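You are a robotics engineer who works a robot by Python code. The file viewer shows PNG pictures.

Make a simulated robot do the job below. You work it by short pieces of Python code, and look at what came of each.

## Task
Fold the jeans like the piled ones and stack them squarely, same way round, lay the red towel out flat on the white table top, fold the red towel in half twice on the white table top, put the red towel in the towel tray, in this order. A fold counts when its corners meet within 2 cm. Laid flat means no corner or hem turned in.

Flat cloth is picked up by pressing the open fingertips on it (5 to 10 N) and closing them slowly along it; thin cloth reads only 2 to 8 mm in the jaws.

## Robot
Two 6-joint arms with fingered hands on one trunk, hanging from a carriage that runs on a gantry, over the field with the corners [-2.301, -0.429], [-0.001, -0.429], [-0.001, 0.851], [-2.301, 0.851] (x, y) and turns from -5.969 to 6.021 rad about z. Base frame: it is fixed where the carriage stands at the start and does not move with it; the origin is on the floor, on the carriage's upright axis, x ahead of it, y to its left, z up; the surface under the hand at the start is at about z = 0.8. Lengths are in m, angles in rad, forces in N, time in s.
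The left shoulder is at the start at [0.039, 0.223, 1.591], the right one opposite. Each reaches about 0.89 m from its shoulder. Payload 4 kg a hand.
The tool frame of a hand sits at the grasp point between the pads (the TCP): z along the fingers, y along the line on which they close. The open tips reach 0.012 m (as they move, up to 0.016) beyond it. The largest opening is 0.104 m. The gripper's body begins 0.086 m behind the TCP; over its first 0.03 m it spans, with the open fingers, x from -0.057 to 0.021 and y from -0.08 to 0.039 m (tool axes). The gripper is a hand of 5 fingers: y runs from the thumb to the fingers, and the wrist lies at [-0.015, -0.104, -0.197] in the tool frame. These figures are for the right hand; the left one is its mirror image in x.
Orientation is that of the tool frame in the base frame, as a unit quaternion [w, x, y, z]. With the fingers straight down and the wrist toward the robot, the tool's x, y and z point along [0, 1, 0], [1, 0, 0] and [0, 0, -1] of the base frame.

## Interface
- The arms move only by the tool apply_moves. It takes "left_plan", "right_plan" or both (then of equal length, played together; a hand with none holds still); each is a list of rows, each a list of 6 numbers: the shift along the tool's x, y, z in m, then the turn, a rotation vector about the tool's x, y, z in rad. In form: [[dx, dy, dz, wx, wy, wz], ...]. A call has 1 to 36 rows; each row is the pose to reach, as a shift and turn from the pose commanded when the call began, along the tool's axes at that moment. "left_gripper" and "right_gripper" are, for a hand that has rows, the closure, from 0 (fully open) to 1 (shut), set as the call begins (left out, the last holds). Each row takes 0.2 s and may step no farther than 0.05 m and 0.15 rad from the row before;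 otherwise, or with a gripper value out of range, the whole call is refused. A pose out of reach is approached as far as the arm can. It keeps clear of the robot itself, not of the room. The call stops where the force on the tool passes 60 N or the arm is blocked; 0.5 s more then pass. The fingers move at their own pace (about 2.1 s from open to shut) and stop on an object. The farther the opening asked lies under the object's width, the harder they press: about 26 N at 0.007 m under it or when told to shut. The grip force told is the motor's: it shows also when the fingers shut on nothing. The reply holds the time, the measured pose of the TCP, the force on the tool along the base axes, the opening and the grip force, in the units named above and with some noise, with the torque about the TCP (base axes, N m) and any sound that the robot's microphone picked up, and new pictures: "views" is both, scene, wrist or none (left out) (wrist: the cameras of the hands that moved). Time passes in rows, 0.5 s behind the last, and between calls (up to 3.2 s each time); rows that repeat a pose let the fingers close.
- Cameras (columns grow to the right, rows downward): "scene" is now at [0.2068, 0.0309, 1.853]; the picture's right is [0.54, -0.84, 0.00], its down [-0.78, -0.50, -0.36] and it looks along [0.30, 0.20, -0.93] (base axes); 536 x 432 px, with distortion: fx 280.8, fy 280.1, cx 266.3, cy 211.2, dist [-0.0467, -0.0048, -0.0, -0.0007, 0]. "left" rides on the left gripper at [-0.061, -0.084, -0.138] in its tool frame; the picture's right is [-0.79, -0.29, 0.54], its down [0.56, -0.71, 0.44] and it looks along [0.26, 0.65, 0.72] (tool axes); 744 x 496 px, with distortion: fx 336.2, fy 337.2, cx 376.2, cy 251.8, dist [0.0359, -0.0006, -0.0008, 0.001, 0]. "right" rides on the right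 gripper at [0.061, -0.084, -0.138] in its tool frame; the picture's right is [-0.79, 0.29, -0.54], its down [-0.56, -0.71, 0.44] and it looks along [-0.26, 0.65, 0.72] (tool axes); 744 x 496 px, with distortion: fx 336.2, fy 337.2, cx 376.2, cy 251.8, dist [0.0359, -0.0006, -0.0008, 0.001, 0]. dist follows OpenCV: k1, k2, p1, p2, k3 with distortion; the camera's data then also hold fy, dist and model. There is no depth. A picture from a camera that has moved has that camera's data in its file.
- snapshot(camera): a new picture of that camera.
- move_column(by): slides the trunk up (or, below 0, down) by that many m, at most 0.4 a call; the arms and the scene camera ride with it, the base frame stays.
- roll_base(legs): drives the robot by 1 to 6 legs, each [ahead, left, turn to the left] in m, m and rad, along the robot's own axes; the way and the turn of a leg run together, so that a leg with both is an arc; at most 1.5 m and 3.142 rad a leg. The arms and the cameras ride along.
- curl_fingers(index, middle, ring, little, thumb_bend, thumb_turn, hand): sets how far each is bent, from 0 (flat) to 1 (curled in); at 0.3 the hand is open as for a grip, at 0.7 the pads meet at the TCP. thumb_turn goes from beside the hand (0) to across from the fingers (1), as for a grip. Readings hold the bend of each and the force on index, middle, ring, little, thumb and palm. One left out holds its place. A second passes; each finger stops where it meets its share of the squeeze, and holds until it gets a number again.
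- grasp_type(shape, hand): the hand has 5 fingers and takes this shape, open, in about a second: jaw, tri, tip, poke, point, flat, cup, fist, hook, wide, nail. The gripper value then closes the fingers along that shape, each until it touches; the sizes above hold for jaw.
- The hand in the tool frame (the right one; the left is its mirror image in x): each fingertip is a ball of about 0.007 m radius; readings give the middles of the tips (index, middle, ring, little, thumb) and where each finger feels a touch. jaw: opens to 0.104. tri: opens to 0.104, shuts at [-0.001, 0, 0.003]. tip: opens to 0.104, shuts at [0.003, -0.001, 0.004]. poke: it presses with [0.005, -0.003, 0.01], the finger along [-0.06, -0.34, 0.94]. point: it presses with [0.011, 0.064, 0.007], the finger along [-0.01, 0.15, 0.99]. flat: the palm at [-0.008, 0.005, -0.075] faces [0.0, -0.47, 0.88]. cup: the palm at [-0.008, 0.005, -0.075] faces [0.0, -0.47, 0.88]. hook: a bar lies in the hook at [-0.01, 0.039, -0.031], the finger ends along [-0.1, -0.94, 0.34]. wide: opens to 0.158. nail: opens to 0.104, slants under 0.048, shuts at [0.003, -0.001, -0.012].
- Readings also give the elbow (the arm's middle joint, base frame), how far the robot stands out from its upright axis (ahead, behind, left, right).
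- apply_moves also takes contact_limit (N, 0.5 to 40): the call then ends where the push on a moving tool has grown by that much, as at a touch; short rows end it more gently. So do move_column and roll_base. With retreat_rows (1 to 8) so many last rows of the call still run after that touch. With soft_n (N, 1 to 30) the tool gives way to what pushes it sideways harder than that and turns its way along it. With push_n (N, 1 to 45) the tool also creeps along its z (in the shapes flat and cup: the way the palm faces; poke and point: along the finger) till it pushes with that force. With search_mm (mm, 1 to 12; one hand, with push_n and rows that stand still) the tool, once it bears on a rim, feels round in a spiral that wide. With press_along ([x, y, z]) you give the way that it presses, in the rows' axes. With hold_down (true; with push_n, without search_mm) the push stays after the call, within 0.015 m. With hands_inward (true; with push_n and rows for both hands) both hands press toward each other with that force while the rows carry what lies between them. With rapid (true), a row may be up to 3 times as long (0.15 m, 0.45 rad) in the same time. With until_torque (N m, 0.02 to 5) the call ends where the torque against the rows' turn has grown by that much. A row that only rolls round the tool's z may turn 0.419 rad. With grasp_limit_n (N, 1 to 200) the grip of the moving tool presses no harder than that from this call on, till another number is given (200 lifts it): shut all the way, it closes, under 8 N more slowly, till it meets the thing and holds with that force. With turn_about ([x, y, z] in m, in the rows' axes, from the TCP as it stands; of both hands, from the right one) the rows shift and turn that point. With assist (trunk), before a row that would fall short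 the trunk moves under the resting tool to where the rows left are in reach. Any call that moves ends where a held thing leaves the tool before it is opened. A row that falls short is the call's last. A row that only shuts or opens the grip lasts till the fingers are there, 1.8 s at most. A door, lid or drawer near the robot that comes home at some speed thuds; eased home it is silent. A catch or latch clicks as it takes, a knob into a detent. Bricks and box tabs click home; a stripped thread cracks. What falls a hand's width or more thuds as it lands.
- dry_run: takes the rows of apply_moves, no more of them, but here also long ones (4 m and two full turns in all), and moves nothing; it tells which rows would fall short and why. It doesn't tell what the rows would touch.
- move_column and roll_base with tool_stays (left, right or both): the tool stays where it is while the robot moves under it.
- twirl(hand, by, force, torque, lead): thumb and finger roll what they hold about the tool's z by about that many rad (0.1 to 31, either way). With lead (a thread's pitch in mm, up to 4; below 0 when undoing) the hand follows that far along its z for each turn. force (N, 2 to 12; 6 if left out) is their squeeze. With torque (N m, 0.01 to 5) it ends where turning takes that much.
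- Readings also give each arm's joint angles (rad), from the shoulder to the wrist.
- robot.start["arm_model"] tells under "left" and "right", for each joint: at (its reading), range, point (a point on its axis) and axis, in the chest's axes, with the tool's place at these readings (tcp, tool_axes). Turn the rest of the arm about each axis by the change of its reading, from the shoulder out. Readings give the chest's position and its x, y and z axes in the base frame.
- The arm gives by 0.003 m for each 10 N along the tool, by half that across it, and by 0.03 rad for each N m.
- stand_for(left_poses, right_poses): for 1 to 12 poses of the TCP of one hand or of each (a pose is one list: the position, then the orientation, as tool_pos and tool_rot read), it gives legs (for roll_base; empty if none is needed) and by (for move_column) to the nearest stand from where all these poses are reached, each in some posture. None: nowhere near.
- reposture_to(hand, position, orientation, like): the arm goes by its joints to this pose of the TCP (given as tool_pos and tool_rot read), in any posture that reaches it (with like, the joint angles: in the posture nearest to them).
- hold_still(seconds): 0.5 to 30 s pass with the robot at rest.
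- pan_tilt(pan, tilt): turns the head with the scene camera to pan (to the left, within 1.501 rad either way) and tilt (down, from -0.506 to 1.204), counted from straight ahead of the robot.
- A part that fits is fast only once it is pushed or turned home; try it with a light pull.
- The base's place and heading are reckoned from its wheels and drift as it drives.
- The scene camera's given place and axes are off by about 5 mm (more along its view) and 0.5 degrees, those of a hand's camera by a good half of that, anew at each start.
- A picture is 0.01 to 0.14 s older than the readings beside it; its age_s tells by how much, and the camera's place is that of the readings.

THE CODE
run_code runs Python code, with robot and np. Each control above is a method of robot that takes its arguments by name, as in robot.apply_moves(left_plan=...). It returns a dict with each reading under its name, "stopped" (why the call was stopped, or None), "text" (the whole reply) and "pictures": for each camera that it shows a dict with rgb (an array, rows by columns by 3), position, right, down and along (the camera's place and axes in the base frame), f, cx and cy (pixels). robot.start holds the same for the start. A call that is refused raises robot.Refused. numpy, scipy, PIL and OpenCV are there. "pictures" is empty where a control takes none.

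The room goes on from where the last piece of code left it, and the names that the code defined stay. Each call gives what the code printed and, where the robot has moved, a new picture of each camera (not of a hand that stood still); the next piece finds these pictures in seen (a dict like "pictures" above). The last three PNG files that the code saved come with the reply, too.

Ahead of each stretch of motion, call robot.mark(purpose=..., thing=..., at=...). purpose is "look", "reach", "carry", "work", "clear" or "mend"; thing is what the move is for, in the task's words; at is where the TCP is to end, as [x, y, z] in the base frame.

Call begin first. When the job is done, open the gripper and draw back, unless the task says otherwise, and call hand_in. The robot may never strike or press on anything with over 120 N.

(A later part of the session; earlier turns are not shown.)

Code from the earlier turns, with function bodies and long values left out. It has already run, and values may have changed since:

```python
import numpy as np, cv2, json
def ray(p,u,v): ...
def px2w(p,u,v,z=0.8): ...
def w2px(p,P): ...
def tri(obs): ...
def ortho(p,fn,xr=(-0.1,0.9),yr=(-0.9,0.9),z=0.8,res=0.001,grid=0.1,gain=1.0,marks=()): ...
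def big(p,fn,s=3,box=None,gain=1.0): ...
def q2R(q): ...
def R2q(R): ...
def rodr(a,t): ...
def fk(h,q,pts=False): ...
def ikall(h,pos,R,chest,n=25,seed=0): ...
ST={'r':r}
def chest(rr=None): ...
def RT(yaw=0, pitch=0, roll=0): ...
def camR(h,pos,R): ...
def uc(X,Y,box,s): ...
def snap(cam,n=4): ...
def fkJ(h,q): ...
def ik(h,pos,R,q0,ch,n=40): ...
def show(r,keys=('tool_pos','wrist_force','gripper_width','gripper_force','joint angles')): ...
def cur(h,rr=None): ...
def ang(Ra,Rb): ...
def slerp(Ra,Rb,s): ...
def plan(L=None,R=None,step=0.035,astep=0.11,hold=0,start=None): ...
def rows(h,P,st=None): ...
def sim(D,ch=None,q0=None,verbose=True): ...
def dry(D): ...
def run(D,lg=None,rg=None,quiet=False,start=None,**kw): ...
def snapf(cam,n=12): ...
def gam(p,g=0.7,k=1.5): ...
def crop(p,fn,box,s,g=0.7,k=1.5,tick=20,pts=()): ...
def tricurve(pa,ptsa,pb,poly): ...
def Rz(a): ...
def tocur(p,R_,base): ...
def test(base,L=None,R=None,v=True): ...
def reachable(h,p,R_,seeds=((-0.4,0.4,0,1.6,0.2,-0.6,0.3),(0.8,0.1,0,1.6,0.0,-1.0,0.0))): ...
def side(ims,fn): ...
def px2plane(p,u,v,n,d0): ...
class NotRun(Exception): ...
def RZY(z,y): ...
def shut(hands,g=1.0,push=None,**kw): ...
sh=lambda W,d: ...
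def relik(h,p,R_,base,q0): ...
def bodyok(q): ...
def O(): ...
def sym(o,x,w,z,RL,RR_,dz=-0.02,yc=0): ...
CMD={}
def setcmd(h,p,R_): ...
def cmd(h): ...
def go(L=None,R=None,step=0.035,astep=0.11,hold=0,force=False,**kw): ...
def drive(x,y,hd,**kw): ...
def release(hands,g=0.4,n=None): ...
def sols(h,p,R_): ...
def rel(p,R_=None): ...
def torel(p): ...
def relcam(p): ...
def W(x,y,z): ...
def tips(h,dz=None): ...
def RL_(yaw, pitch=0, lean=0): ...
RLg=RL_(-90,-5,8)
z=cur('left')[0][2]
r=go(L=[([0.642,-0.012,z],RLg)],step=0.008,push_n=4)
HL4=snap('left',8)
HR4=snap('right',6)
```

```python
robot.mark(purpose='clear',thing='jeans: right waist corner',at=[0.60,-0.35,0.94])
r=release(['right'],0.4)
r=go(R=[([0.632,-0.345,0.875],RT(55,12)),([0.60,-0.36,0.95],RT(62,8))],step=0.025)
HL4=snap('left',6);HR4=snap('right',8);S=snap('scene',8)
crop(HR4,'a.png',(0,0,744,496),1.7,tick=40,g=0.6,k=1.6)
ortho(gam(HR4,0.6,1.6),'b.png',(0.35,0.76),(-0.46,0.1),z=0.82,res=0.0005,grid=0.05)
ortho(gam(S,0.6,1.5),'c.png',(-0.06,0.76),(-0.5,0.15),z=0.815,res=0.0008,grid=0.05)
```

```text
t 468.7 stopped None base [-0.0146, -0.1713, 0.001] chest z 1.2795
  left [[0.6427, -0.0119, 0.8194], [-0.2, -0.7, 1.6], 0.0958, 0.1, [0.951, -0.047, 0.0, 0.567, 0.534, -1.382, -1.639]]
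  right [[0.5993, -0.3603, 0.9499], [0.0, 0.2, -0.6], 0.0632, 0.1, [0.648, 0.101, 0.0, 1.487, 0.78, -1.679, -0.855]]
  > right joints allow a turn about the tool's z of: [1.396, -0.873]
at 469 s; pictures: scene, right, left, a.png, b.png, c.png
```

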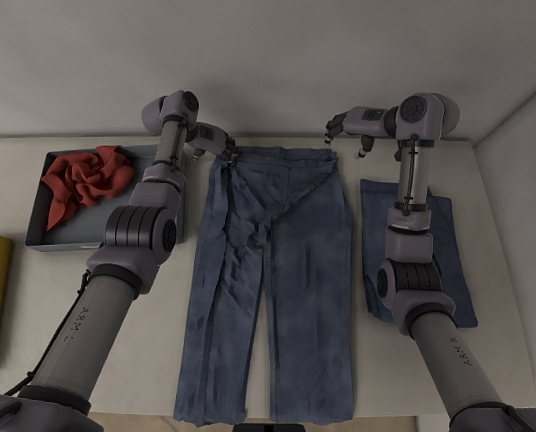

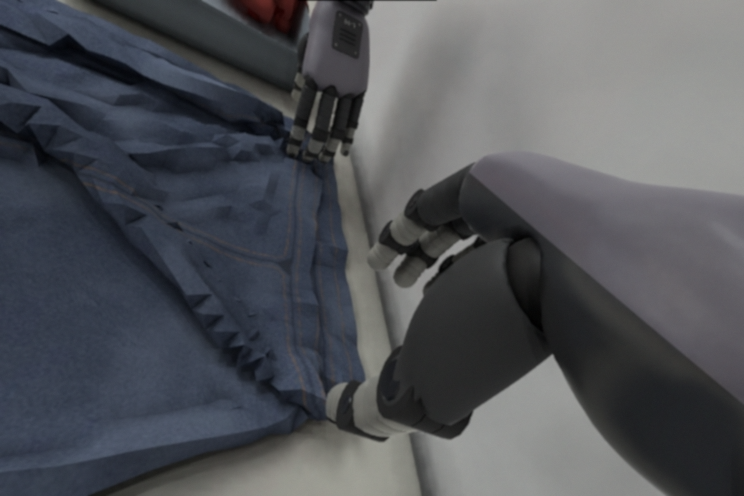

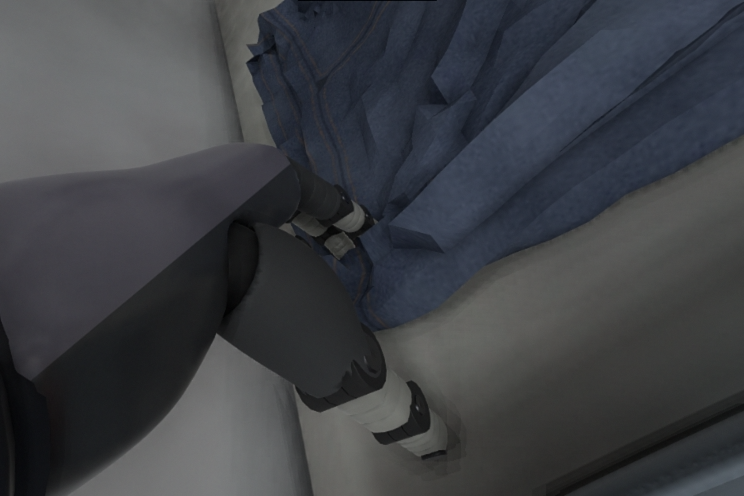

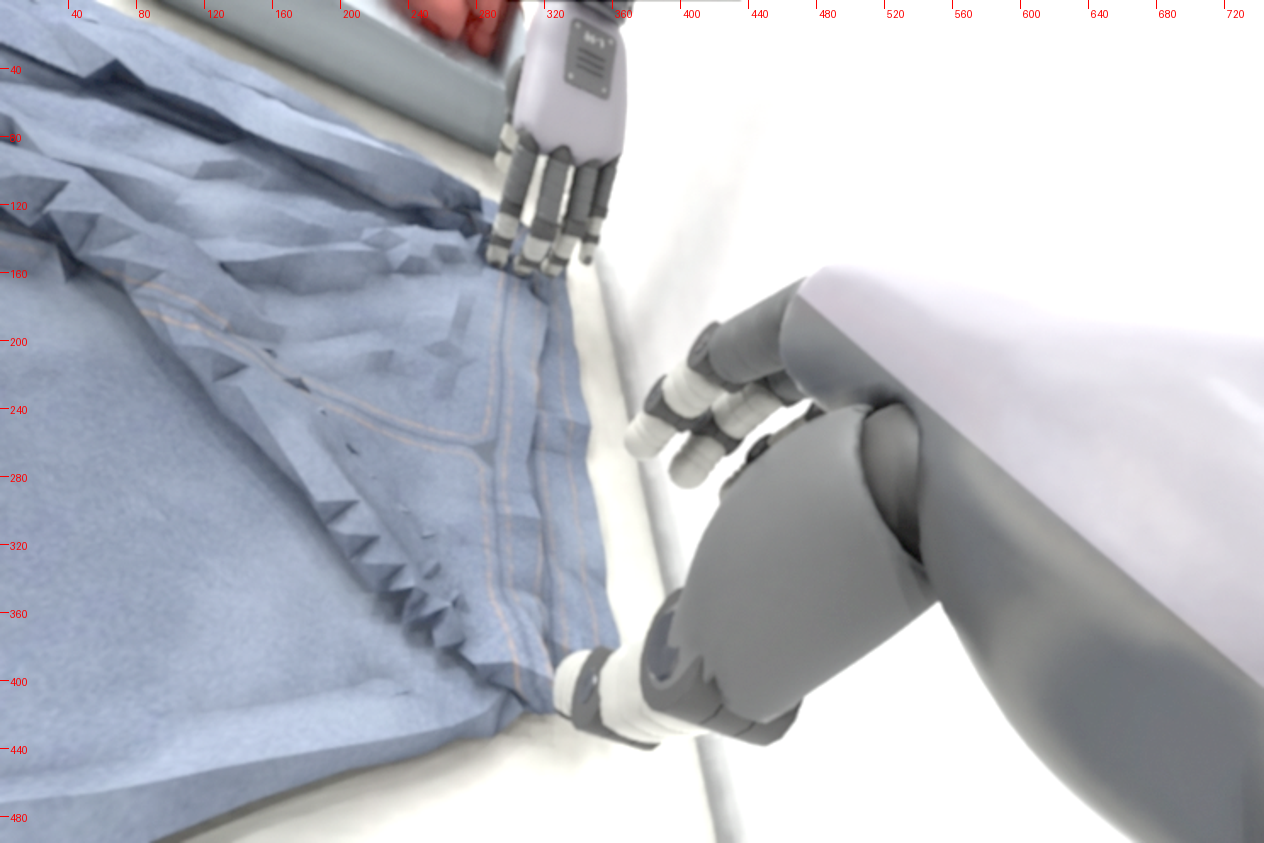

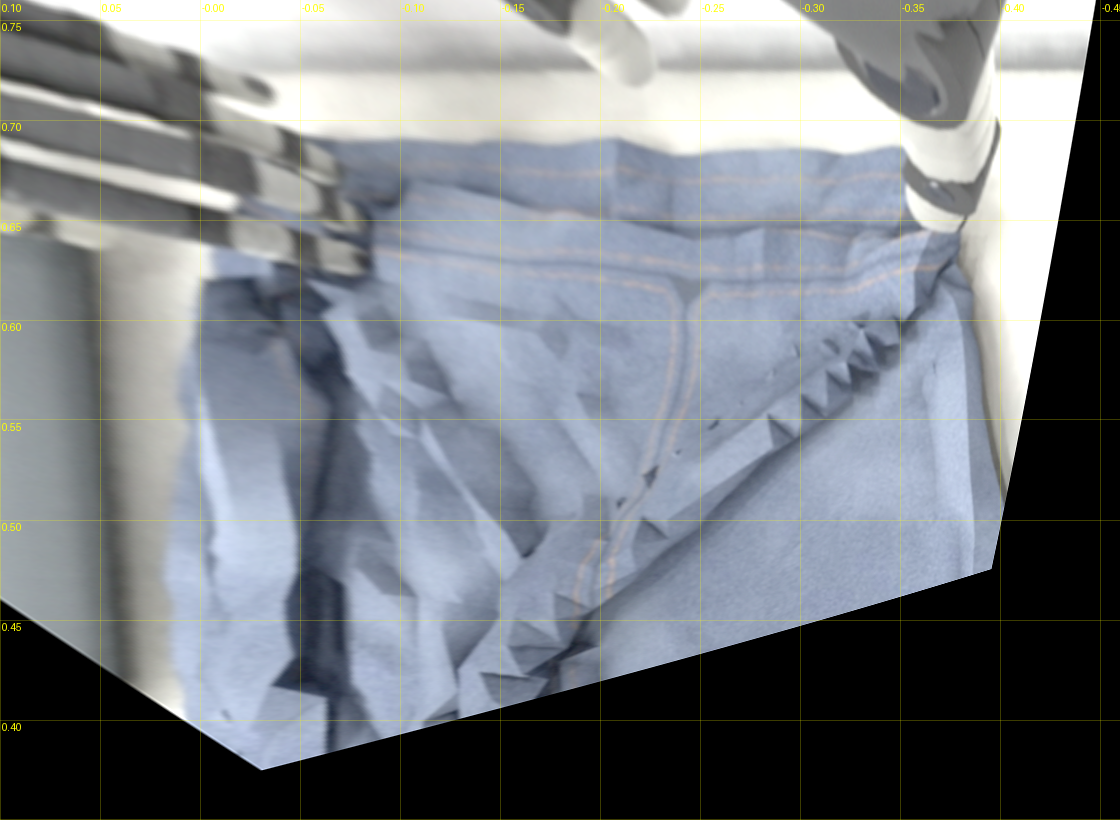

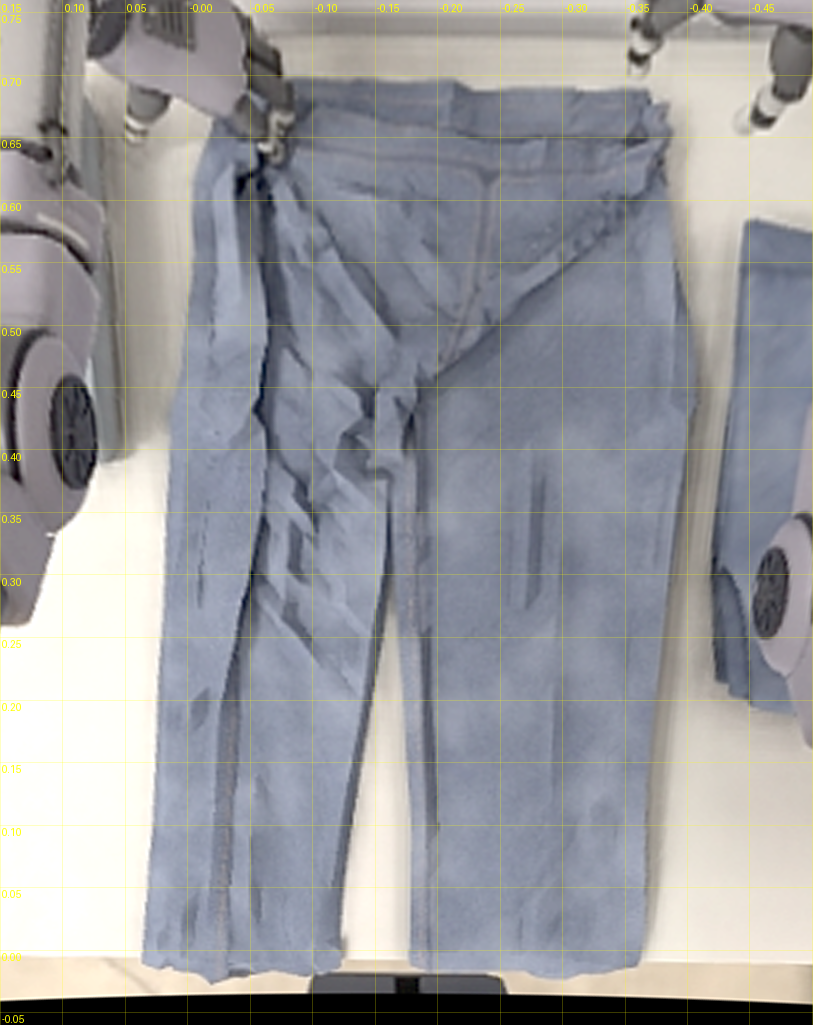

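```python
robot.mark(purpose='clear',thing='jeans',at=[0.5,0.03,0.97])
r=go(L=[([0.64,-0.012,0.87],RL_(-85,0,8)),([0.50,0.05,0.98],RT(-45,10))],R=[([0.58,-0.365,0.96],RT(58,8)),([0.50,-0.39,0.98],RT(45,10))],lg=0.2,rg=0.2,step=0.035,quiet=True)
S0=snap('scene',2)
robot.mark(purpose='reach',thing='jeans: hems',at=[-0.2,0.08,0.68])
r=drive(-0.58,-0.17,0.0); show(r)
r=go(L=[([-0.16,0.07,0.88],RT(-30,12)),([-0.2,0.08,0.66],RT(-20,18))],R=[([-0.16,-0.41,0.88],RT(30,12)),([-0.2,-0.42,0.66],RT(20,18))],step=0.04)
HL4=snap('left',8);HR4=snap('right',8);S=snap('scene',8)
crop(HL4,'a.png',(0,0,744,496),1.7,tick=40,g=0.6,k=1.6);crop(HR4,'b.png',(0,0,744,496),1.7,tick=40,g=0.6,k=1.6);crop(S,'c.png',(170,40,370,260),5,tick=20)
```

```text
t 475.0 stopped None base [-0.5807, -0.1704, 0.001] chest z 1.2798
  left [[-0.0649, 0.0522, 0.9792], [-0.1, 0.2, 0.6], 0.0821, 0.1, [0.307, 0.243, 0.0, 2.093, 0.77, -1.658, -0.412]]
  right [[-0.064, -0.3891, 0.9805], [0.3, 0.0, 1.2], 0.0832, 0.2, [0.309, 0.241, 0.0, 2.096, 0.775, -1.656, -0.407]]
t 478.1 stopped None base [-0.5811, -0.1704, 0.001] chest z 1.2798
  left [[-0.2022, 0.0814, 0.659], [-0.9, 0.4, 0.3], 0.0821, 0.1, [-0.367, 0.133, 0.0, 1.703, 0.73, -0.482, -0.75]]
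  right [[-0.202, -0.418, 0.66], [-0.2, -0.1, 0.2], 0.0832, 0.1, [-0.363, 0.133, 0.0, 1.703, 0.738, -0.487, -0.754]]
  > left joints allow a turn about the tool's z of: [2.618, -0.349]
  > right joints allow a turn about the tool's z of: [0.349, -2.618]
at 478 s; pictures: scene, right, left, a.png, b.png, c.png
```

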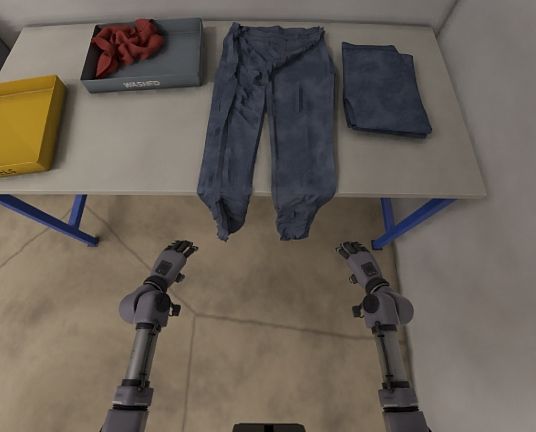

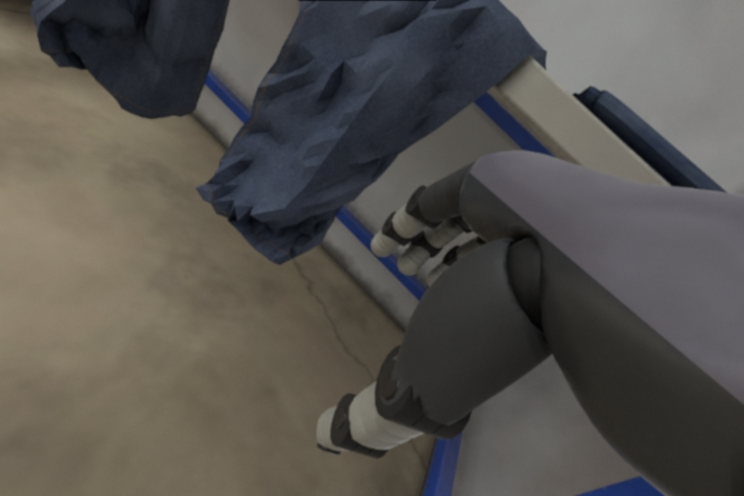

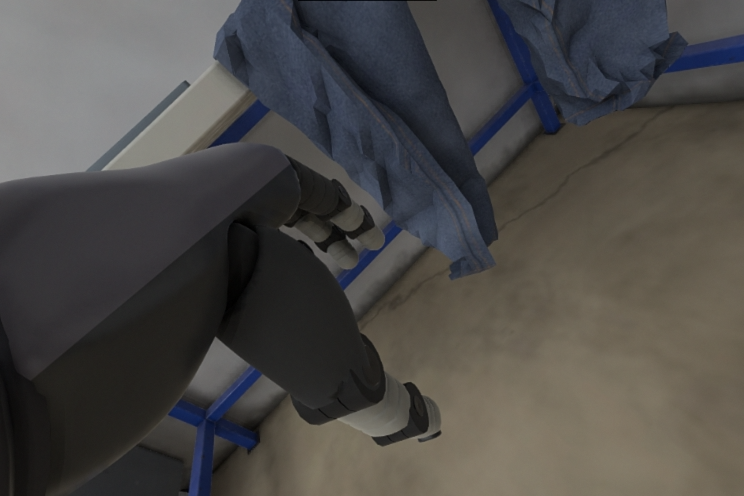

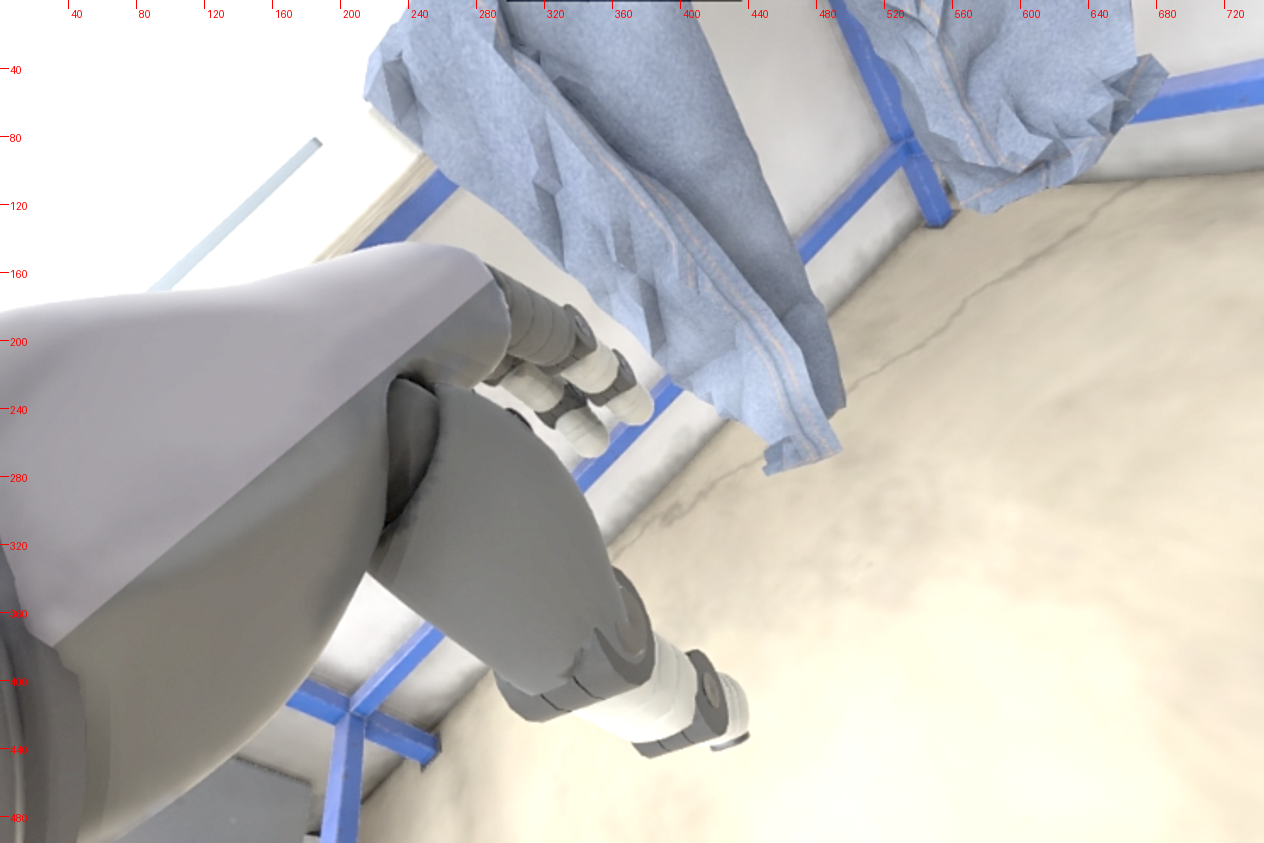

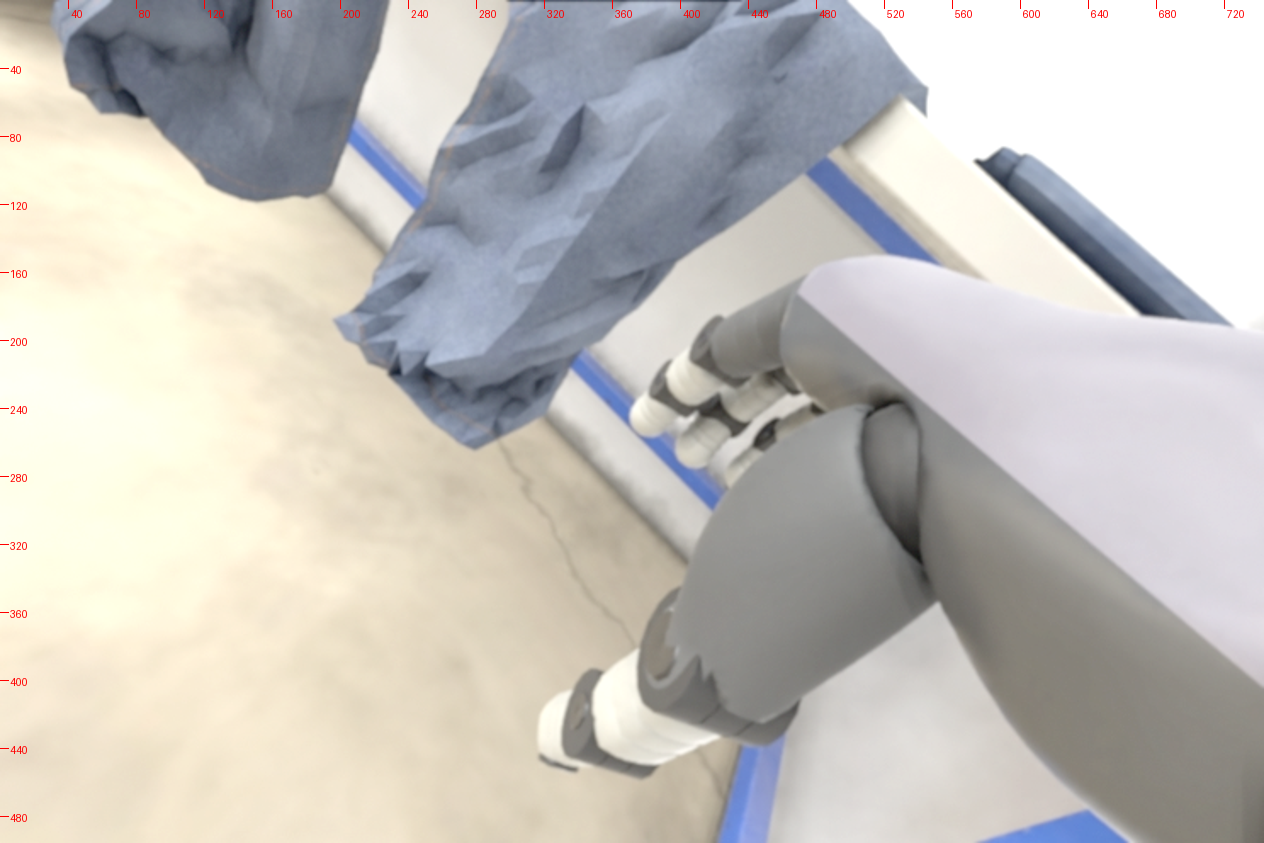

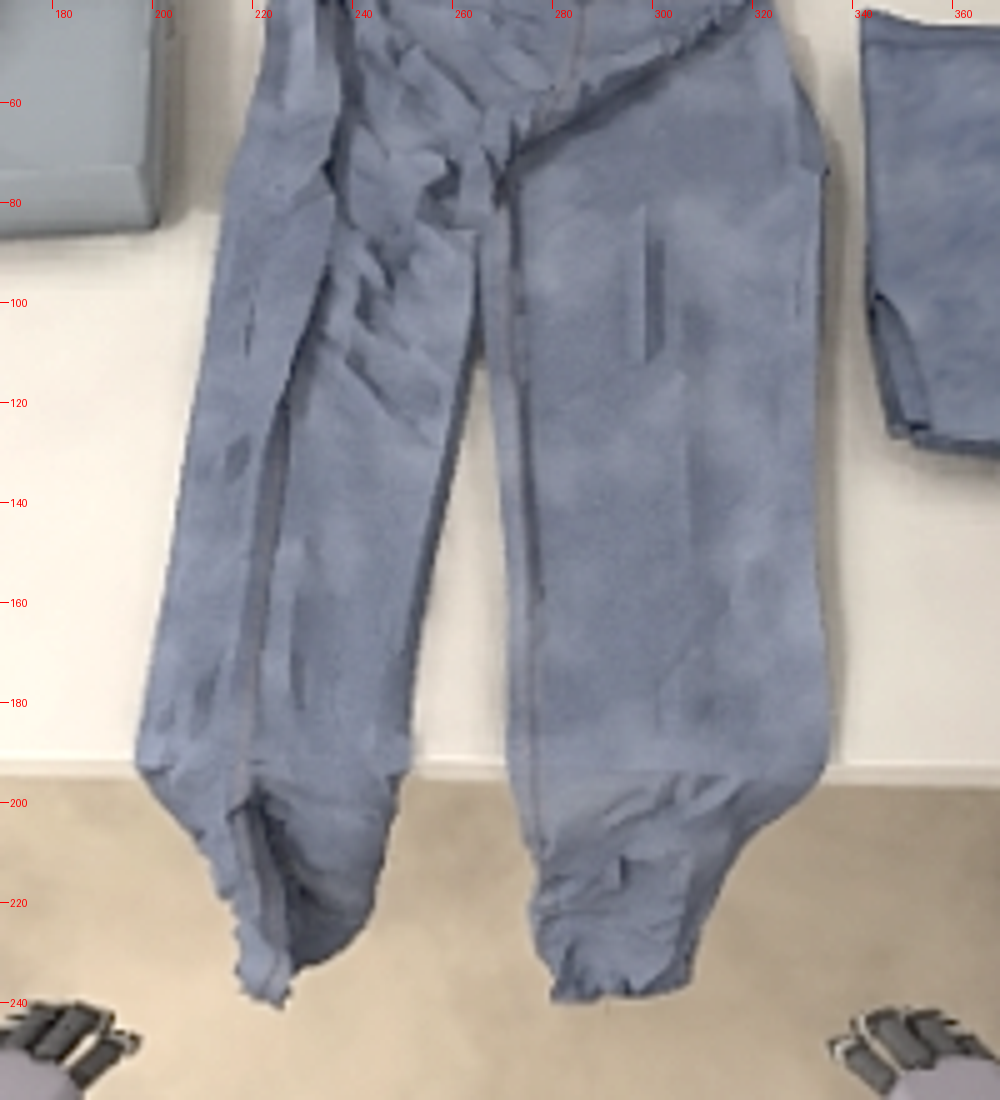

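```python
HL4=snap('left',16);HR4=snap('right',16)
a=crop(HL4,None,(530,0,700,140),4.4,tick=10,g=0.6,k=1.8); b=crop(HR4,None,(185,130,355,270),4.4,tick=10,g=0.6,k=1.8); side([a,b],'a.png')
a=crop(HL4,None,(350,130,520,290),4.4,tick=10,g=0.6,k=1.8); b=crop(HR4,None,(20,0,230,130),3.6,tick=10,g=0.6,k=2.0); side([a,b],'b.png')
```

```text
at 478 s; pictures: a.png, b.png
```

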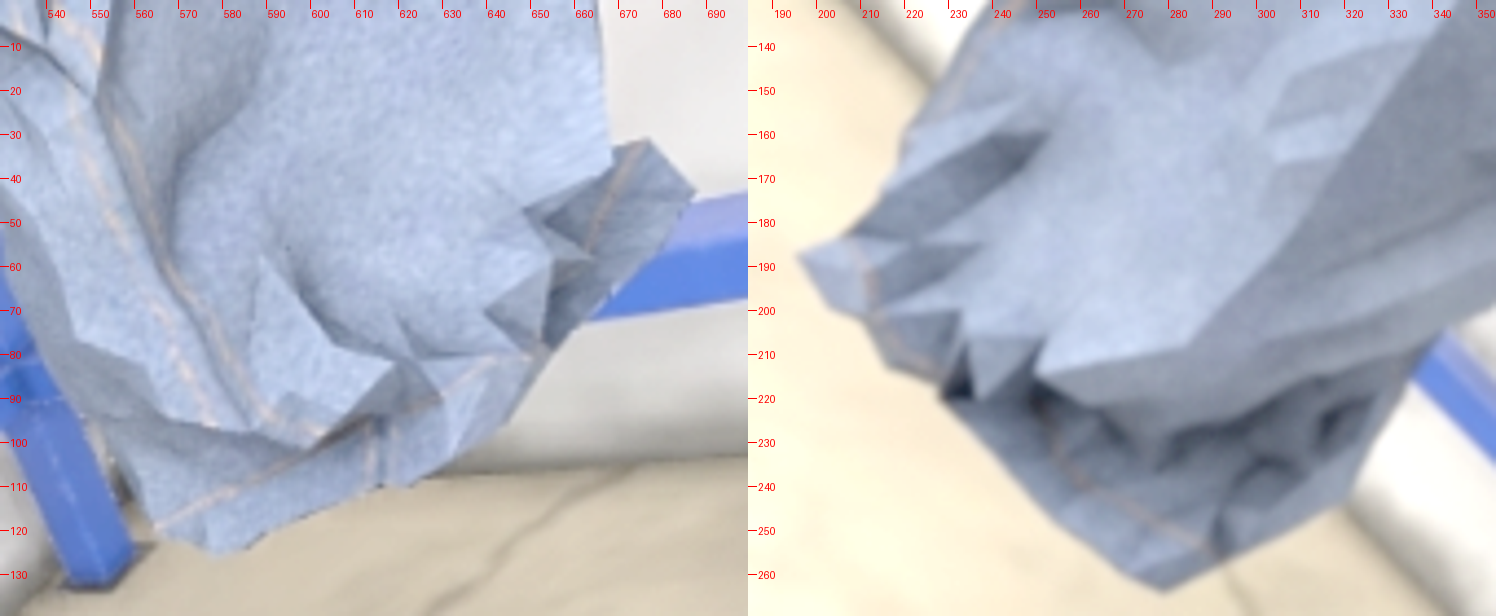

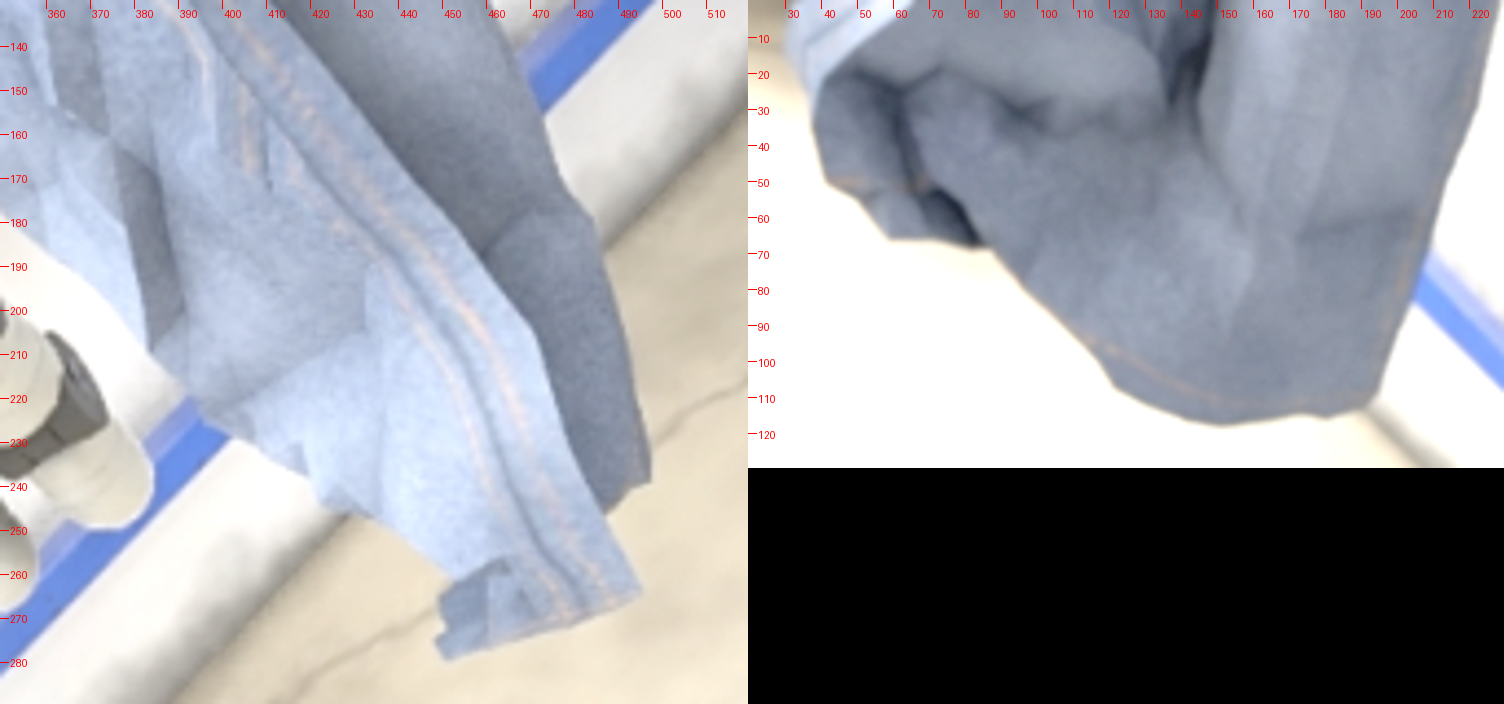

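```python
S=snap('scene',16)
a=crop(S,None,(195,180,255,245),12,tick=5,g=0.6,k=1.8); b=crop(HL4,None,(205,0,505,290),2.7,tick=20,g=0.6,k=1.8); side([a,b],'a.png')
for o in [[(HL4,496,265),(S,225.5,241)],[(HL4,496,265),(HR4,41,50)],[(HL4,497,238),(HR4,193,111)],[(HL4,687,43),(HR4,196,187)],[(HL4,687,43),(S,280,239)],[(HL4,215,60),(S,197,192)],[(HR4,545,52),(S,335,192)]]:
    X,e=tri(o); print([x[1:] for x in o],X.round(3),np.round(e,4))
```

```text
[(496, 265), (225.5, 241)] [-0.089 -0.019  0.519] [0.004 0.004]
[(496, 265), (41, 50)] [-0.1   -0.019  0.526] [0.001 0.001]
[(497, 238), (193, 111)] [ 0.006 -0.076  0.494] [0.03 0.03]
[(687, 43), (196, 187)] [-0.129 -0.247  0.574] [0.002 0.002]
[(687, 43), (280, 239)] [-0.117 -0.227  0.586] [0.02 0.02]
[(215, 60), (197, 192)] [-0.016  0.034  0.803] [0.003 0.003]
[(545, 52), (335, 192)] [-0.021 -0.371  0.812] [0.003 0.003]
at 478 s; pictures: a.png
```

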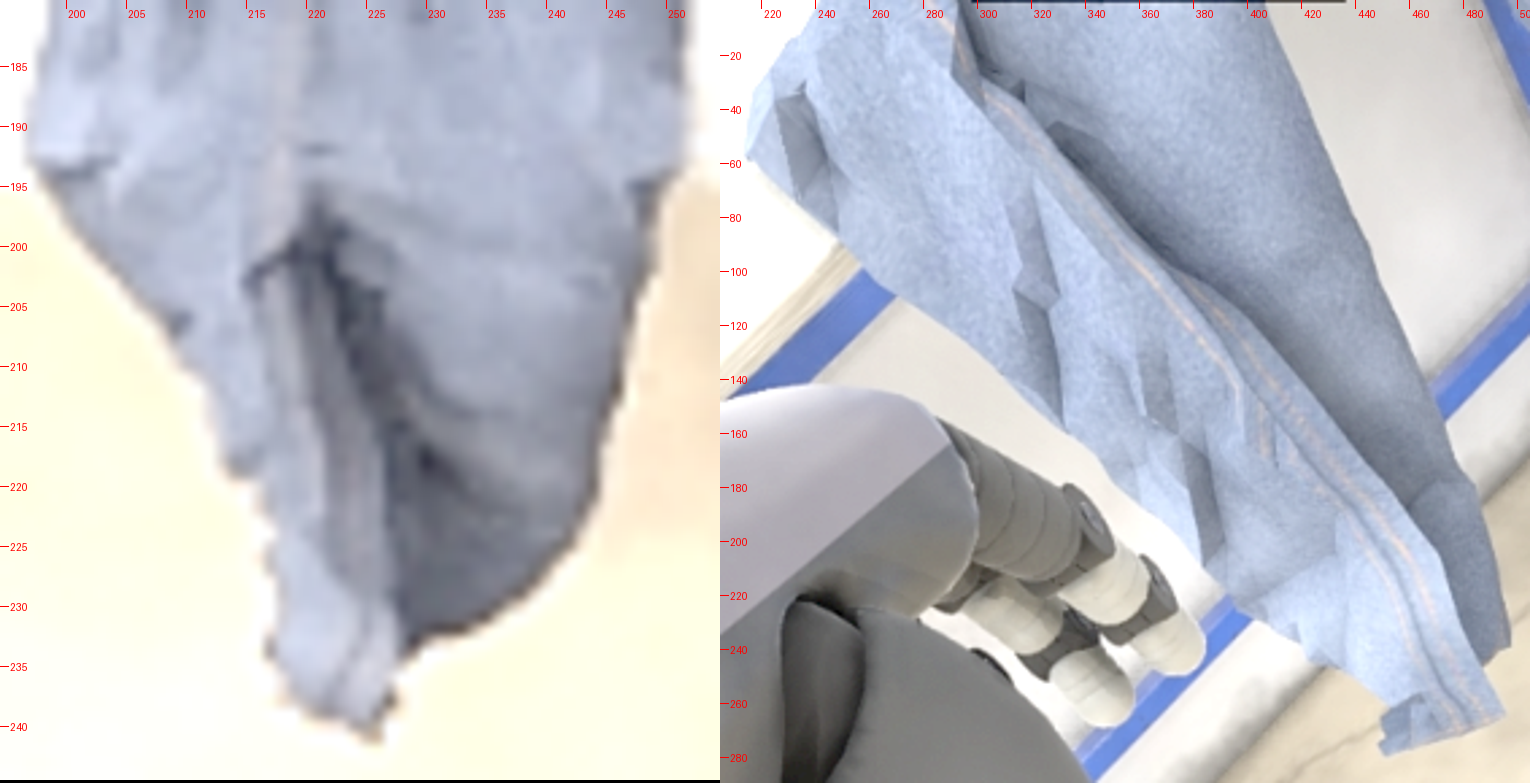

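```python
C=tricurve(HL4,[(294,15),(303,35),(335,70),(370,105),(400,138),(435,180),(460,215),(480,268)],S,[(217.5,190),(217.5,196),(218.5,201),(220.5,207),(222.5,215),(224,224),(225,232),(223,239)])
print(C.round(3))
C2=tricurve(HL4,[(250,95),(290,130),(330,162),(385,212)],S,[(197,192),(200,199),(208,208),(213,217),(217,226),(217,234)]); print(C2.round(3))
def Rside(yaw=-90,lean=60,pitch=0): return RL_(yaw,pitch,lean)
for base in [(-0.005,0.25,np.radians(-70),1.32),(-0.005,0.25,np.radians(-55),1.32),(-0.08,0.25,np.radians(-50),1.30),(-0.15,0.25,np.radians(-45),1.28),(-0.1,0.2,np.radians(-45),1.30)]:
    print(np.round(base,2))
    for h,p,R_ in [('left',[0.57,-0.045,0.825],RL_(-90,-12,8)),('left',[0.57,-0.17,0.98],RL_(-90,0,12)),('right',[-0.06,-0.03,0.70],RL_(-90,0,65)),('right',[-0.06,-0.03,0.70],RL_(-70,0,55)),('right',[-0.06,-0.16,1.0],RL_(-90,0,35))]:
        q,e=relik(h,np.array(p),R_,base,(-0.2,0.2,0,1.4,0.8,-0.8,-0.8)); print('   ',h,p,q.round(2),round(e,4),bodyok(q))
```

```text
[[-0.033 -0.029  0.788  0.   ]
 [-0.028 -0.026  0.775  0.   ]
 [-0.036 -0.028  0.742  0.   ]
 [-0.05  -0.03   0.706  0.   ]
 [-0.063 -0.03   0.672  0.   ]
 [-0.077 -0.028  0.627  0.   ]
 [-0.099 -0.02   0.597  0.   ]
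 [-0.081 -0.009  0.523  0.002]]
[[-0.012  0.035  0.772  0.   ]
 [-0.018  0.03   0.733  0.   ]
 [-0.019  0.023  0.689  0.   ]
 [-0.028  0.017  0.617  0.   ]]
[-0.    0.25 -1.22  1.32]
    left [0.57, -0.045, 0.825] [ 0.1   0.47  0.    1.64  0.49 -1.27 -0.35] 0.0 True
    left [0.57, -0.17, 0.98] [ 0.43  0.37  0.    1.69  0.41 -1.44 -0.36] 0.0 True
    right [-0.06, -0.03, 0.7] [-0.57  0.22  0.    1.52  2.19 -0.55 -0.92] 0.0001 True
    right [-0.06, -0.03, 0.7] [-0.56  0.24  0.    1.52  2.2  -0.62 -1.28] 0.0002 True
    right [-0.06, -0.16, 1.0] [-0.3  -0.1   0.    2.51  0.18 -1.49  0.55] 0.0444 True
[-0.    0.25 -0.96  1.32]
    left [0.57, -0.045, 0.825] [ 0.41  0.09  0.    1.36  0.24 -1.34 -0.66] 0.0 True
    left [0.57, -0.17, 0.98] [ 0.68 -0.04  0.    1.38  0.18 -1.41 -0.64] 0.0 True
    right [-0.06, -0.03, 0.7] [-0.69  0.3   0.    1.38  2.86 -0.6  -1.44] 0.0081 True
    right [-0.06, -0.03, 0.7] [-0.69  0.32  0.    1.4   2.84 -0.65 -1.75] 0.0001 True
    right [-0.06, -0.16, 1.0] [-0.95  0.82  0.    2.51 -0.2  -0.89  1.76] 0.0732 True
[-0.08  0.25 -0.87  1.3 ]
    left [0.57, -0.045, 0.825] [ 0.68  0.1   0.    0.98  0.28 -1.26 -0.81] 0.0 True
    left [0.57, -0.17, 0.98] [ 0.93 -0.02  0.    0.97  0.26 -1.28 -0.75] 0.0001 True
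    right [-0.06, -0.03, 0.7] [-0.71  0.19  0.    1.51  2.86 -0.45 -1.52] 0.0161 True
    right [-0.06, -0.03, 0.7] [-0.71  0.22  0.    1.54  2.84 -0.49 -1.81] 0.0001 True
    right [-0.06, -0.16, 1.0] [-0.49 -0.13  0.    2.51 -0.06 -1.4   0.78] 0.1267 True
[-0.15  0.25 -0.79  1.28]
    left [0.57, -0.045, 0.825] [ 1.02  0.07  0.    0.43  0.3  -1.08 -0.96] 0.0203 True
    left [0.57, -0.17, 0.98] [ 1.43 -0.02  0.    0.03  0.36 -0.89 -0.97] 0.0255 True
    right [-0.06, -0.03, 0.7] [-0.74  0.05  0.    1.86  2.21 -0.08 -0.92] 0.0275 True
    right [-0.06, -0.03, 0.7] [-0.7   0.11  0.    1.64  2.84 -0.36 -1.87] 0.0 True
    right [-0.06, -0.16, 1.0] [-0.25 -0.4   0.    2.51 -0.31 -1.51  0.52] 0.091 False
[-0.1   0.2  -0.79  1.3 ]
    left [0.57, -0.045, 0.825] [ 0.71  0.09  0.    0.95  0.31 -1.27 -0.9 ] 0.0 True
    left [0.57, -0.17, 0.98] [ 0.93 -0.03  0.    0.98  0.3  -1.31 -0.83] 0.0001 True
    right [-0.06, -0.03, 0.7] [-0.78  0.08  0.    1.47  2.86 -0.54 -1.72] 0.0597 True
    right [-0.06, -0.03, 0.7] [-0.78  0.1   0.    1.5   2.86 -0.57 -2.  ] 0.0323 True
    right [-0.06, -0.16, 1.0] [-0.7  -0.4   0.    2.51 -0.12 -1.27  0.44] 0.1925 False
at 478 s; pictures: none, as the robot has not moved
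```

```python
A=np.array
Lp=[(A([0.57,-0.045,0.825]),RL_(-90,-12,8)),(A([0.57,-0.075,0.92]),RL_(-90,-5,10)),(A([0.57,-0.15,0.985]),RL_(-90,0,12)),(A([0.57,-0.23,0.985]),RL_(-90,0,12)),(A([0.57,-0.32,0.93]),RL_(-90,-10,15)),(A([0.57,-0.385,0.845]),RL_(-90,-18,15))]
Rp=[(A([-0.055,-0.03,0.635]),RL_(-90,0,65)),(A([-0.19,-0.05,0.82]),RL_(-90,0,40)),(A([-0.18,-0.15,1.02]),RL_(-90,0,20)),(A([-0.18,-0.23,1.02]),RL_(-90,0,20)),(A([-0.18,-0.31,0.93]),RL_(-90,-10,20)),(A([-0.18,-0.355,0.82]),RL_(-90,-15,25))]
Rend=(A([-0.11,-0.355,0.68]),RL_(-90,-15,45))
for hdg in (-90,-80,-70):
  for by in (0.30,0.24):
    for bz in (1.36,1.30):
        out=[]
        for h,P in (('left',Lp),('right',Rp+[Rend])):
            q=(-0.2,0.2,0,1.4,0.8,-0.8,-0.8); s=''
            for i,(p,R_) in enumerate(P):
                base=(-0.005,by-(0.08 if i>=3 else 0),np.radians(hdg),bz)
                q,e=relik(h,p,R_,base,q); s+=' %.3f/%.2f/%.2f'%(e,q[1],q[3])+('' if bodyok(q) else 'B')
            out.append(s)
        print(hdg,by,bz,'L',out[0],'\n            R',out[1])
```

```text
-90 0.3 1.36 L  0.000/0.89/1.63 0.010/1.35/1.84 0.000/1.65/1.79 0.000/1.65/1.79 0.116/2.30/1.26 0.332/2.45/0.96 
            R  0.020/0.06/0.20 0.753/0.58/0.03 0.716/0.15/0.03 0.721/0.09/0.03 0.646/0.06/0.03 0.560/0.09/0.03 0.055/0.01/0.64
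-90 0.3 1.3 L  0.000/1.20/1.80 0.122/1.37/2.00 0.084/1.34/1.96 0.070/1.25/1.95 0.000/0.64/1.42 0.000/0.40/0.42 
            R  0.000/0.03/1.11 0.000/0.24/2.15 0.000/-0.18/2.35B 0.000/-0.18/2.35B 0.000/-0.07/1.85 0.000/0.00/1.35 0.016/0.01/0.57
-90 0.24 1.36 L  0.000/1.06/1.74 0.077/1.51/1.83 0.108/1.61/1.94 0.108/1.61/1.94 0.045/2.14/1.48 0.270/2.39/1.18 
            R  0.001/0.06/0.41 0.000/0.23/2.06 0.000/-0.21/2.45B 0.000/-0.21/2.45B 0.000/-0.08/1.96 0.000/0.00/1.44 0.019/0.02/0.64
-90 0.24 1.3 L  0.057/1.41/1.86 0.180/1.31/2.09 0.142/1.37/2.08 0.142/1.37/2.08 0.000/0.83/1.68 0.000/0.49/1.04 
            R  0.000/0.04/1.23 0.000/0.28/2.25 0.009/-0.25/2.51B 0.009/-0.25/2.51B 0.000/-0.09/2.07 0.000/0.00/1.62 0.000/0.01/0.89
-80 0.3 1.36 L  0.000/0.59/1.52 0.000/0.73/1.76 0.000/0.63/1.70 0.000/0.63/1.70 0.000/0.31/1.05 0.053/0.19/0.43 
            R  0.009/0.13/0.03 0.743/0.80/0.03 0.670/0.88/0.03 0.669/0.90/0.03 0.643/0.38/0.03 0.603/0.33/0.03 0.030/0.17/0.03
-80 0.3 1.3 L  0.000/0.70/1.70 0.000/0.88/1.89 0.000/0.70/1.80 0.000/0.70/1.80 0.000/0.33/1.19 0.031/0.20/0.43 
            R  0.000/0.13/1.18 0.000/0.45/2.20 0.002/0.27/2.51 0.002/0.27/2.51 0.000/0.23/2.03 0.000/0.23/1.55 0.000/0.17/0.72
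-80 0.24 1.36 L  0.000/0.73/1.68 0.000/0.99/1.91 0.000/0.86/1.90 0.000/0.86/1.90 0.000/0.40/1.37 0.004/0.24/0.42 
            R  0.000/0.12/0.56 0.000/0.35/2.09 0.032/0.19/2.51 0.032/0.19/2.51 0.000/0.21/2.11 0.000/0.21/1.61 0.000/0.16/0.57
-80 0.24 1.3 L  0.000/0.93/1.85 0.008/1.72/2.00 0.000/1.77/1.97 0.000/1.77/1.97 0.000/2.42/1.52 0.220/2.57/1.25 
            R  0.000/0.12/1.25 0.000/0.44/2.27 0.093/0.28/2.51 0.093/0.28/2.51 0.000/0.25/2.24 0.000/0.25/1.79 0.000/0.17/1.13
-70 0.3 1.36 L  0.000/0.33/1.36 0.000/0.38/1.60 0.000/0.29/1.52 0.000/0.29/1.52 0.000/0.09/0.71 0.085/0.03/0.03 
            R  0.005/0.19/0.28 0.708/0.88/0.03 0.540/1.94/0.03 0.551/2.11/0.03 0.688/2.10/0.03 0.744/2.25/0.03 0.685/2.57/0.03
-70 0.3 1.3 L  0.000/0.38/1.54 0.000/0.43/1.73 0.000/0.31/1.61 0.000/0.31/1.61 0.000/0.10/0.90 0.067/0.03/0.10 
            R  0.000/0.21/1.18 0.000/0.58/2.18 0.061/1.30/2.51 0.061/1.30/2.51 0.000/2.00/2.05 0.279/2.44/1.60 0.503/2.57/1.54
-70 0.24 1.36 L  0.000/0.45/1.55 0.000/0.54/1.79 0.000/0.43/1.74 0.000/0.43/1.74 0.000/0.15/1.14 0.037/0.06/0.43 
            R  0.000/0.16/0.56 0.000/0.41/2.08 0.047/0.98/2.51 0.047/0.98/2.51 0.000/0.60/2.22 0.000/0.45/1.74 0.000/0.29/0.89
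-70 0.24 1.3 L  0.000/0.53/1.72 0.000/0.63/1.92 0.000/0.47/1.83 0.000/0.47/1.83 0.000/0.16/1.26 0.014/0.06/0.46 
            R  0.000/0.19/1.23 0.000/0.49/2.23 0.143/0.90/2.51 0.143/0.90/2.51 0.000/0.83/2.36 0.000/0.55/1.92 0.000/0.33/1.29
at 478 s; pictures: none, as the robot has not moved
```

```python
b1=(-0.005,0.28,np.radians(-80),1.335); b2=(-0.005,0.16,np.radians(-80),1.335)
Lp=[(A([0.57,-0.045,0.90]),RL_(-90,-12,8)),(A([0.57,-0.045,0.825]),RL_(-90,-12,8)),(A([0.57,-0.075,0.92]),RL_(-90,-5,10)),(A([0.57,-0.17,0.975]),RL_(-90,0,12))]
Rp=[(A([-0.15,-0.03,0.68]),RL_(-90,0,62)),(A([-0.052,-0.03,0.64]),RL_(-90,0,62)),(A([-0.19,-0.06,0.82]),RL_(-90,0,40)),(A([-0.185,-0.17,0.985]),RL_(-90,0,20))]
print(test(b1,Lp,Rp))
Lq=[(A([0.57,-0.29,0.975]),RL_(-90,0,12)),(A([0.57,-0.35,0.91]),RL_(-90,-4,15)),(A([0.57,-0.385,0.845]),RL_(-90,-6,18)),(A([0.57,-0.385,0.845]),RL_(-90,-6,18))]
Rq=[(A([-0.185,-0.29,0.985]),RL_(-90,0,20)),(A([-0.185,-0.335,0.90]),RL_(-90,-8,20)),(A([-0.18,-0.355,0.82]),RL_(-90,-10,25)),(A([-0.12,-0.355,0.70]),RL_(-90,-8,45))]
print(test(b2,Lq,Rq))
```

```text
sim left n 19 maxdq 0.21 end [ 0.24  0.64  0.    1.73  0.55 -1.27 -0.15] min|q5| 0.57 bad []
 sim right n 19 maxdq 0.32 end [-0.14  0.25  0.    2.4   0.33 -1.5   0.53] min|q5| 0.50 bad []
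   every row is in reach
True
 sim left n 15 maxdq 0.25 end [ 0.61  0.28  0.    0.91  0.13 -0.93 -0.4 ] min|q5| 0.56 bad []
 sim right n 15 maxdq 0.28 end [ 0.14  0.17  0.    1.13  1.1  -0.8  -0.19] min|q5| 0.57 bad []
   every row is in reach
True
at 478 s; pictures: scene
```

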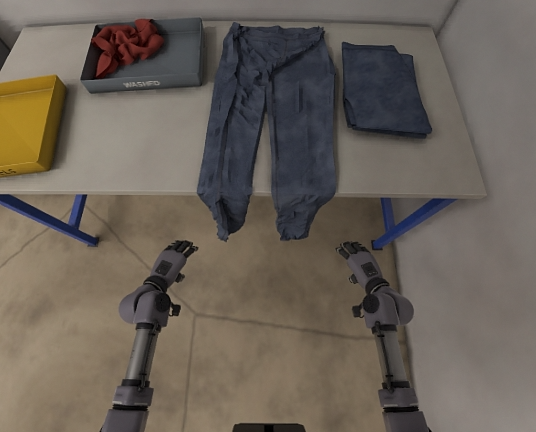

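```python
robot.mark(purpose='reach',thing='jeans: left side seam at hip and shin',at=[0.57,-0.045,0.90])
Rb=Rz(np.radians(80))
r=go(L=[rel([0.40,0.38,-0.33],Rb@RL_(-90,0,8))],R=[rel([0.275,-0.235,-0.61],Rb@RL_(-90,0,55))],lg=0.25,rg=0.3,step=0.04)
r=robot.move_column(by=0.055); ST['r']=r
r=drive(*b1[:3]); show(r)
r=go(L=[([0.50,-0.05,0.97],RL_(-90,-6,8)),([0.57,-0.045,0.91],RL_(-90,-12,8))],R=[([-0.18,-0.03,0.70],RL_(-90,0,58)),([-0.155,-0.03,0.685],RL_(-90,0,62))],step=0.035)
HL4=snap('left',8);HR4=snap('right',8);S=snap('scene',8)
crop(HL4,'a.png',(200,0,744,496),2,tick=40,g=0.6,k=1.6);crop(HR4,'b.png',(0,0,544,496),2,tick=40,g=0.6,k=1.6)
ortho(gam(S,0.6,1.5),'c.png',(-0.2,0.76),(-0.5,0.15),z=0.815,res=0.0009,grid=0.05)
```

```text
t 481.3 stopped None base [-0.5811, -0.1704, 0.001] chest z 1.2798
  left [[-0.1815, 0.2126, 0.9492], [-0.4, 0.6, 0.2], 0.0793, 0.0, [-0.342, 1.009, 0.0, 2.396, 0.506, -1.211, 0.497]]
  right [[-0.3086, -0.4051, 0.6702], [0.8, 0.0, 0.0], 0.0738, 0.1, [-0.527, 0.438, 0.0, 1.616, 1.868, -0.557, -0.565]]
  > left joints allow a turn about the tool's z of: [0.0, -1.92]
  > right joints allow a turn about the tool's z of: [0.0, -2.618]
t 487.1 stopped None base [0.0006, 0.2811, -1.392] chest z 1.3357
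  left [[0.4444, -0.0426, 1.0059], [-0.1, -0.3, -0.1], 0.0793, 0.1, [-0.34, 1.0, 0.0, 2.395, 0.504, -1.215, 0.49]]
  right [[-0.1859, -0.026, 0.7259], [0.3, 0.9, 0.4], 0.0738, 0.0, [-0.525, 0.436, 0.0, 1.611, 1.871, -0.559, -0.572]]
  > cut short: leg 1
t 487.1 stopped None base [0.0006, 0.2811, -1.392] chest z 1.3357
  left [[0.4444, -0.0426, 1.0059], [-0.1, -0.3, -0.1], 0.0793, 0.1, [-0.34, 1.0, 0.0, 2.395, 0.504, -1.215, 0.49]]
  right [[-0.1859, -0.026, 0.7259], [0.3, 0.9, 0.4], 0.0738, 0.0, [-0.525, 0.436, 0.0, 1.611, 1.871, -0.559, -0.572]]
  > cut short: leg 1
t 489.0 stopped None base [0.0009, 0.2811, -1.392] chest z 1.3357
  left [[0.5717, -0.0439, 0.9092], [0.5, 0.2, 0.8], 0.0793, 0.0, [-0.143, 0.895, 0.0, 1.876, 0.714, -1.194, 0.054]]
  right [[-0.1546, -0.0278, 0.6845], [0.5, -0.4, 0.3], 0.0738, 0.0, [-0.36, 0.339, 0.0, 1.272, 2.086, -0.74, -0.843]]
  > left joints allow a turn about the tool's z of: [1.396, -2.269]
  > right joints allow a turn about the tool's z of: [0.175, -0.524]
at 489 s; pictures: scene, right, left, a.png, b.png, c.png
```

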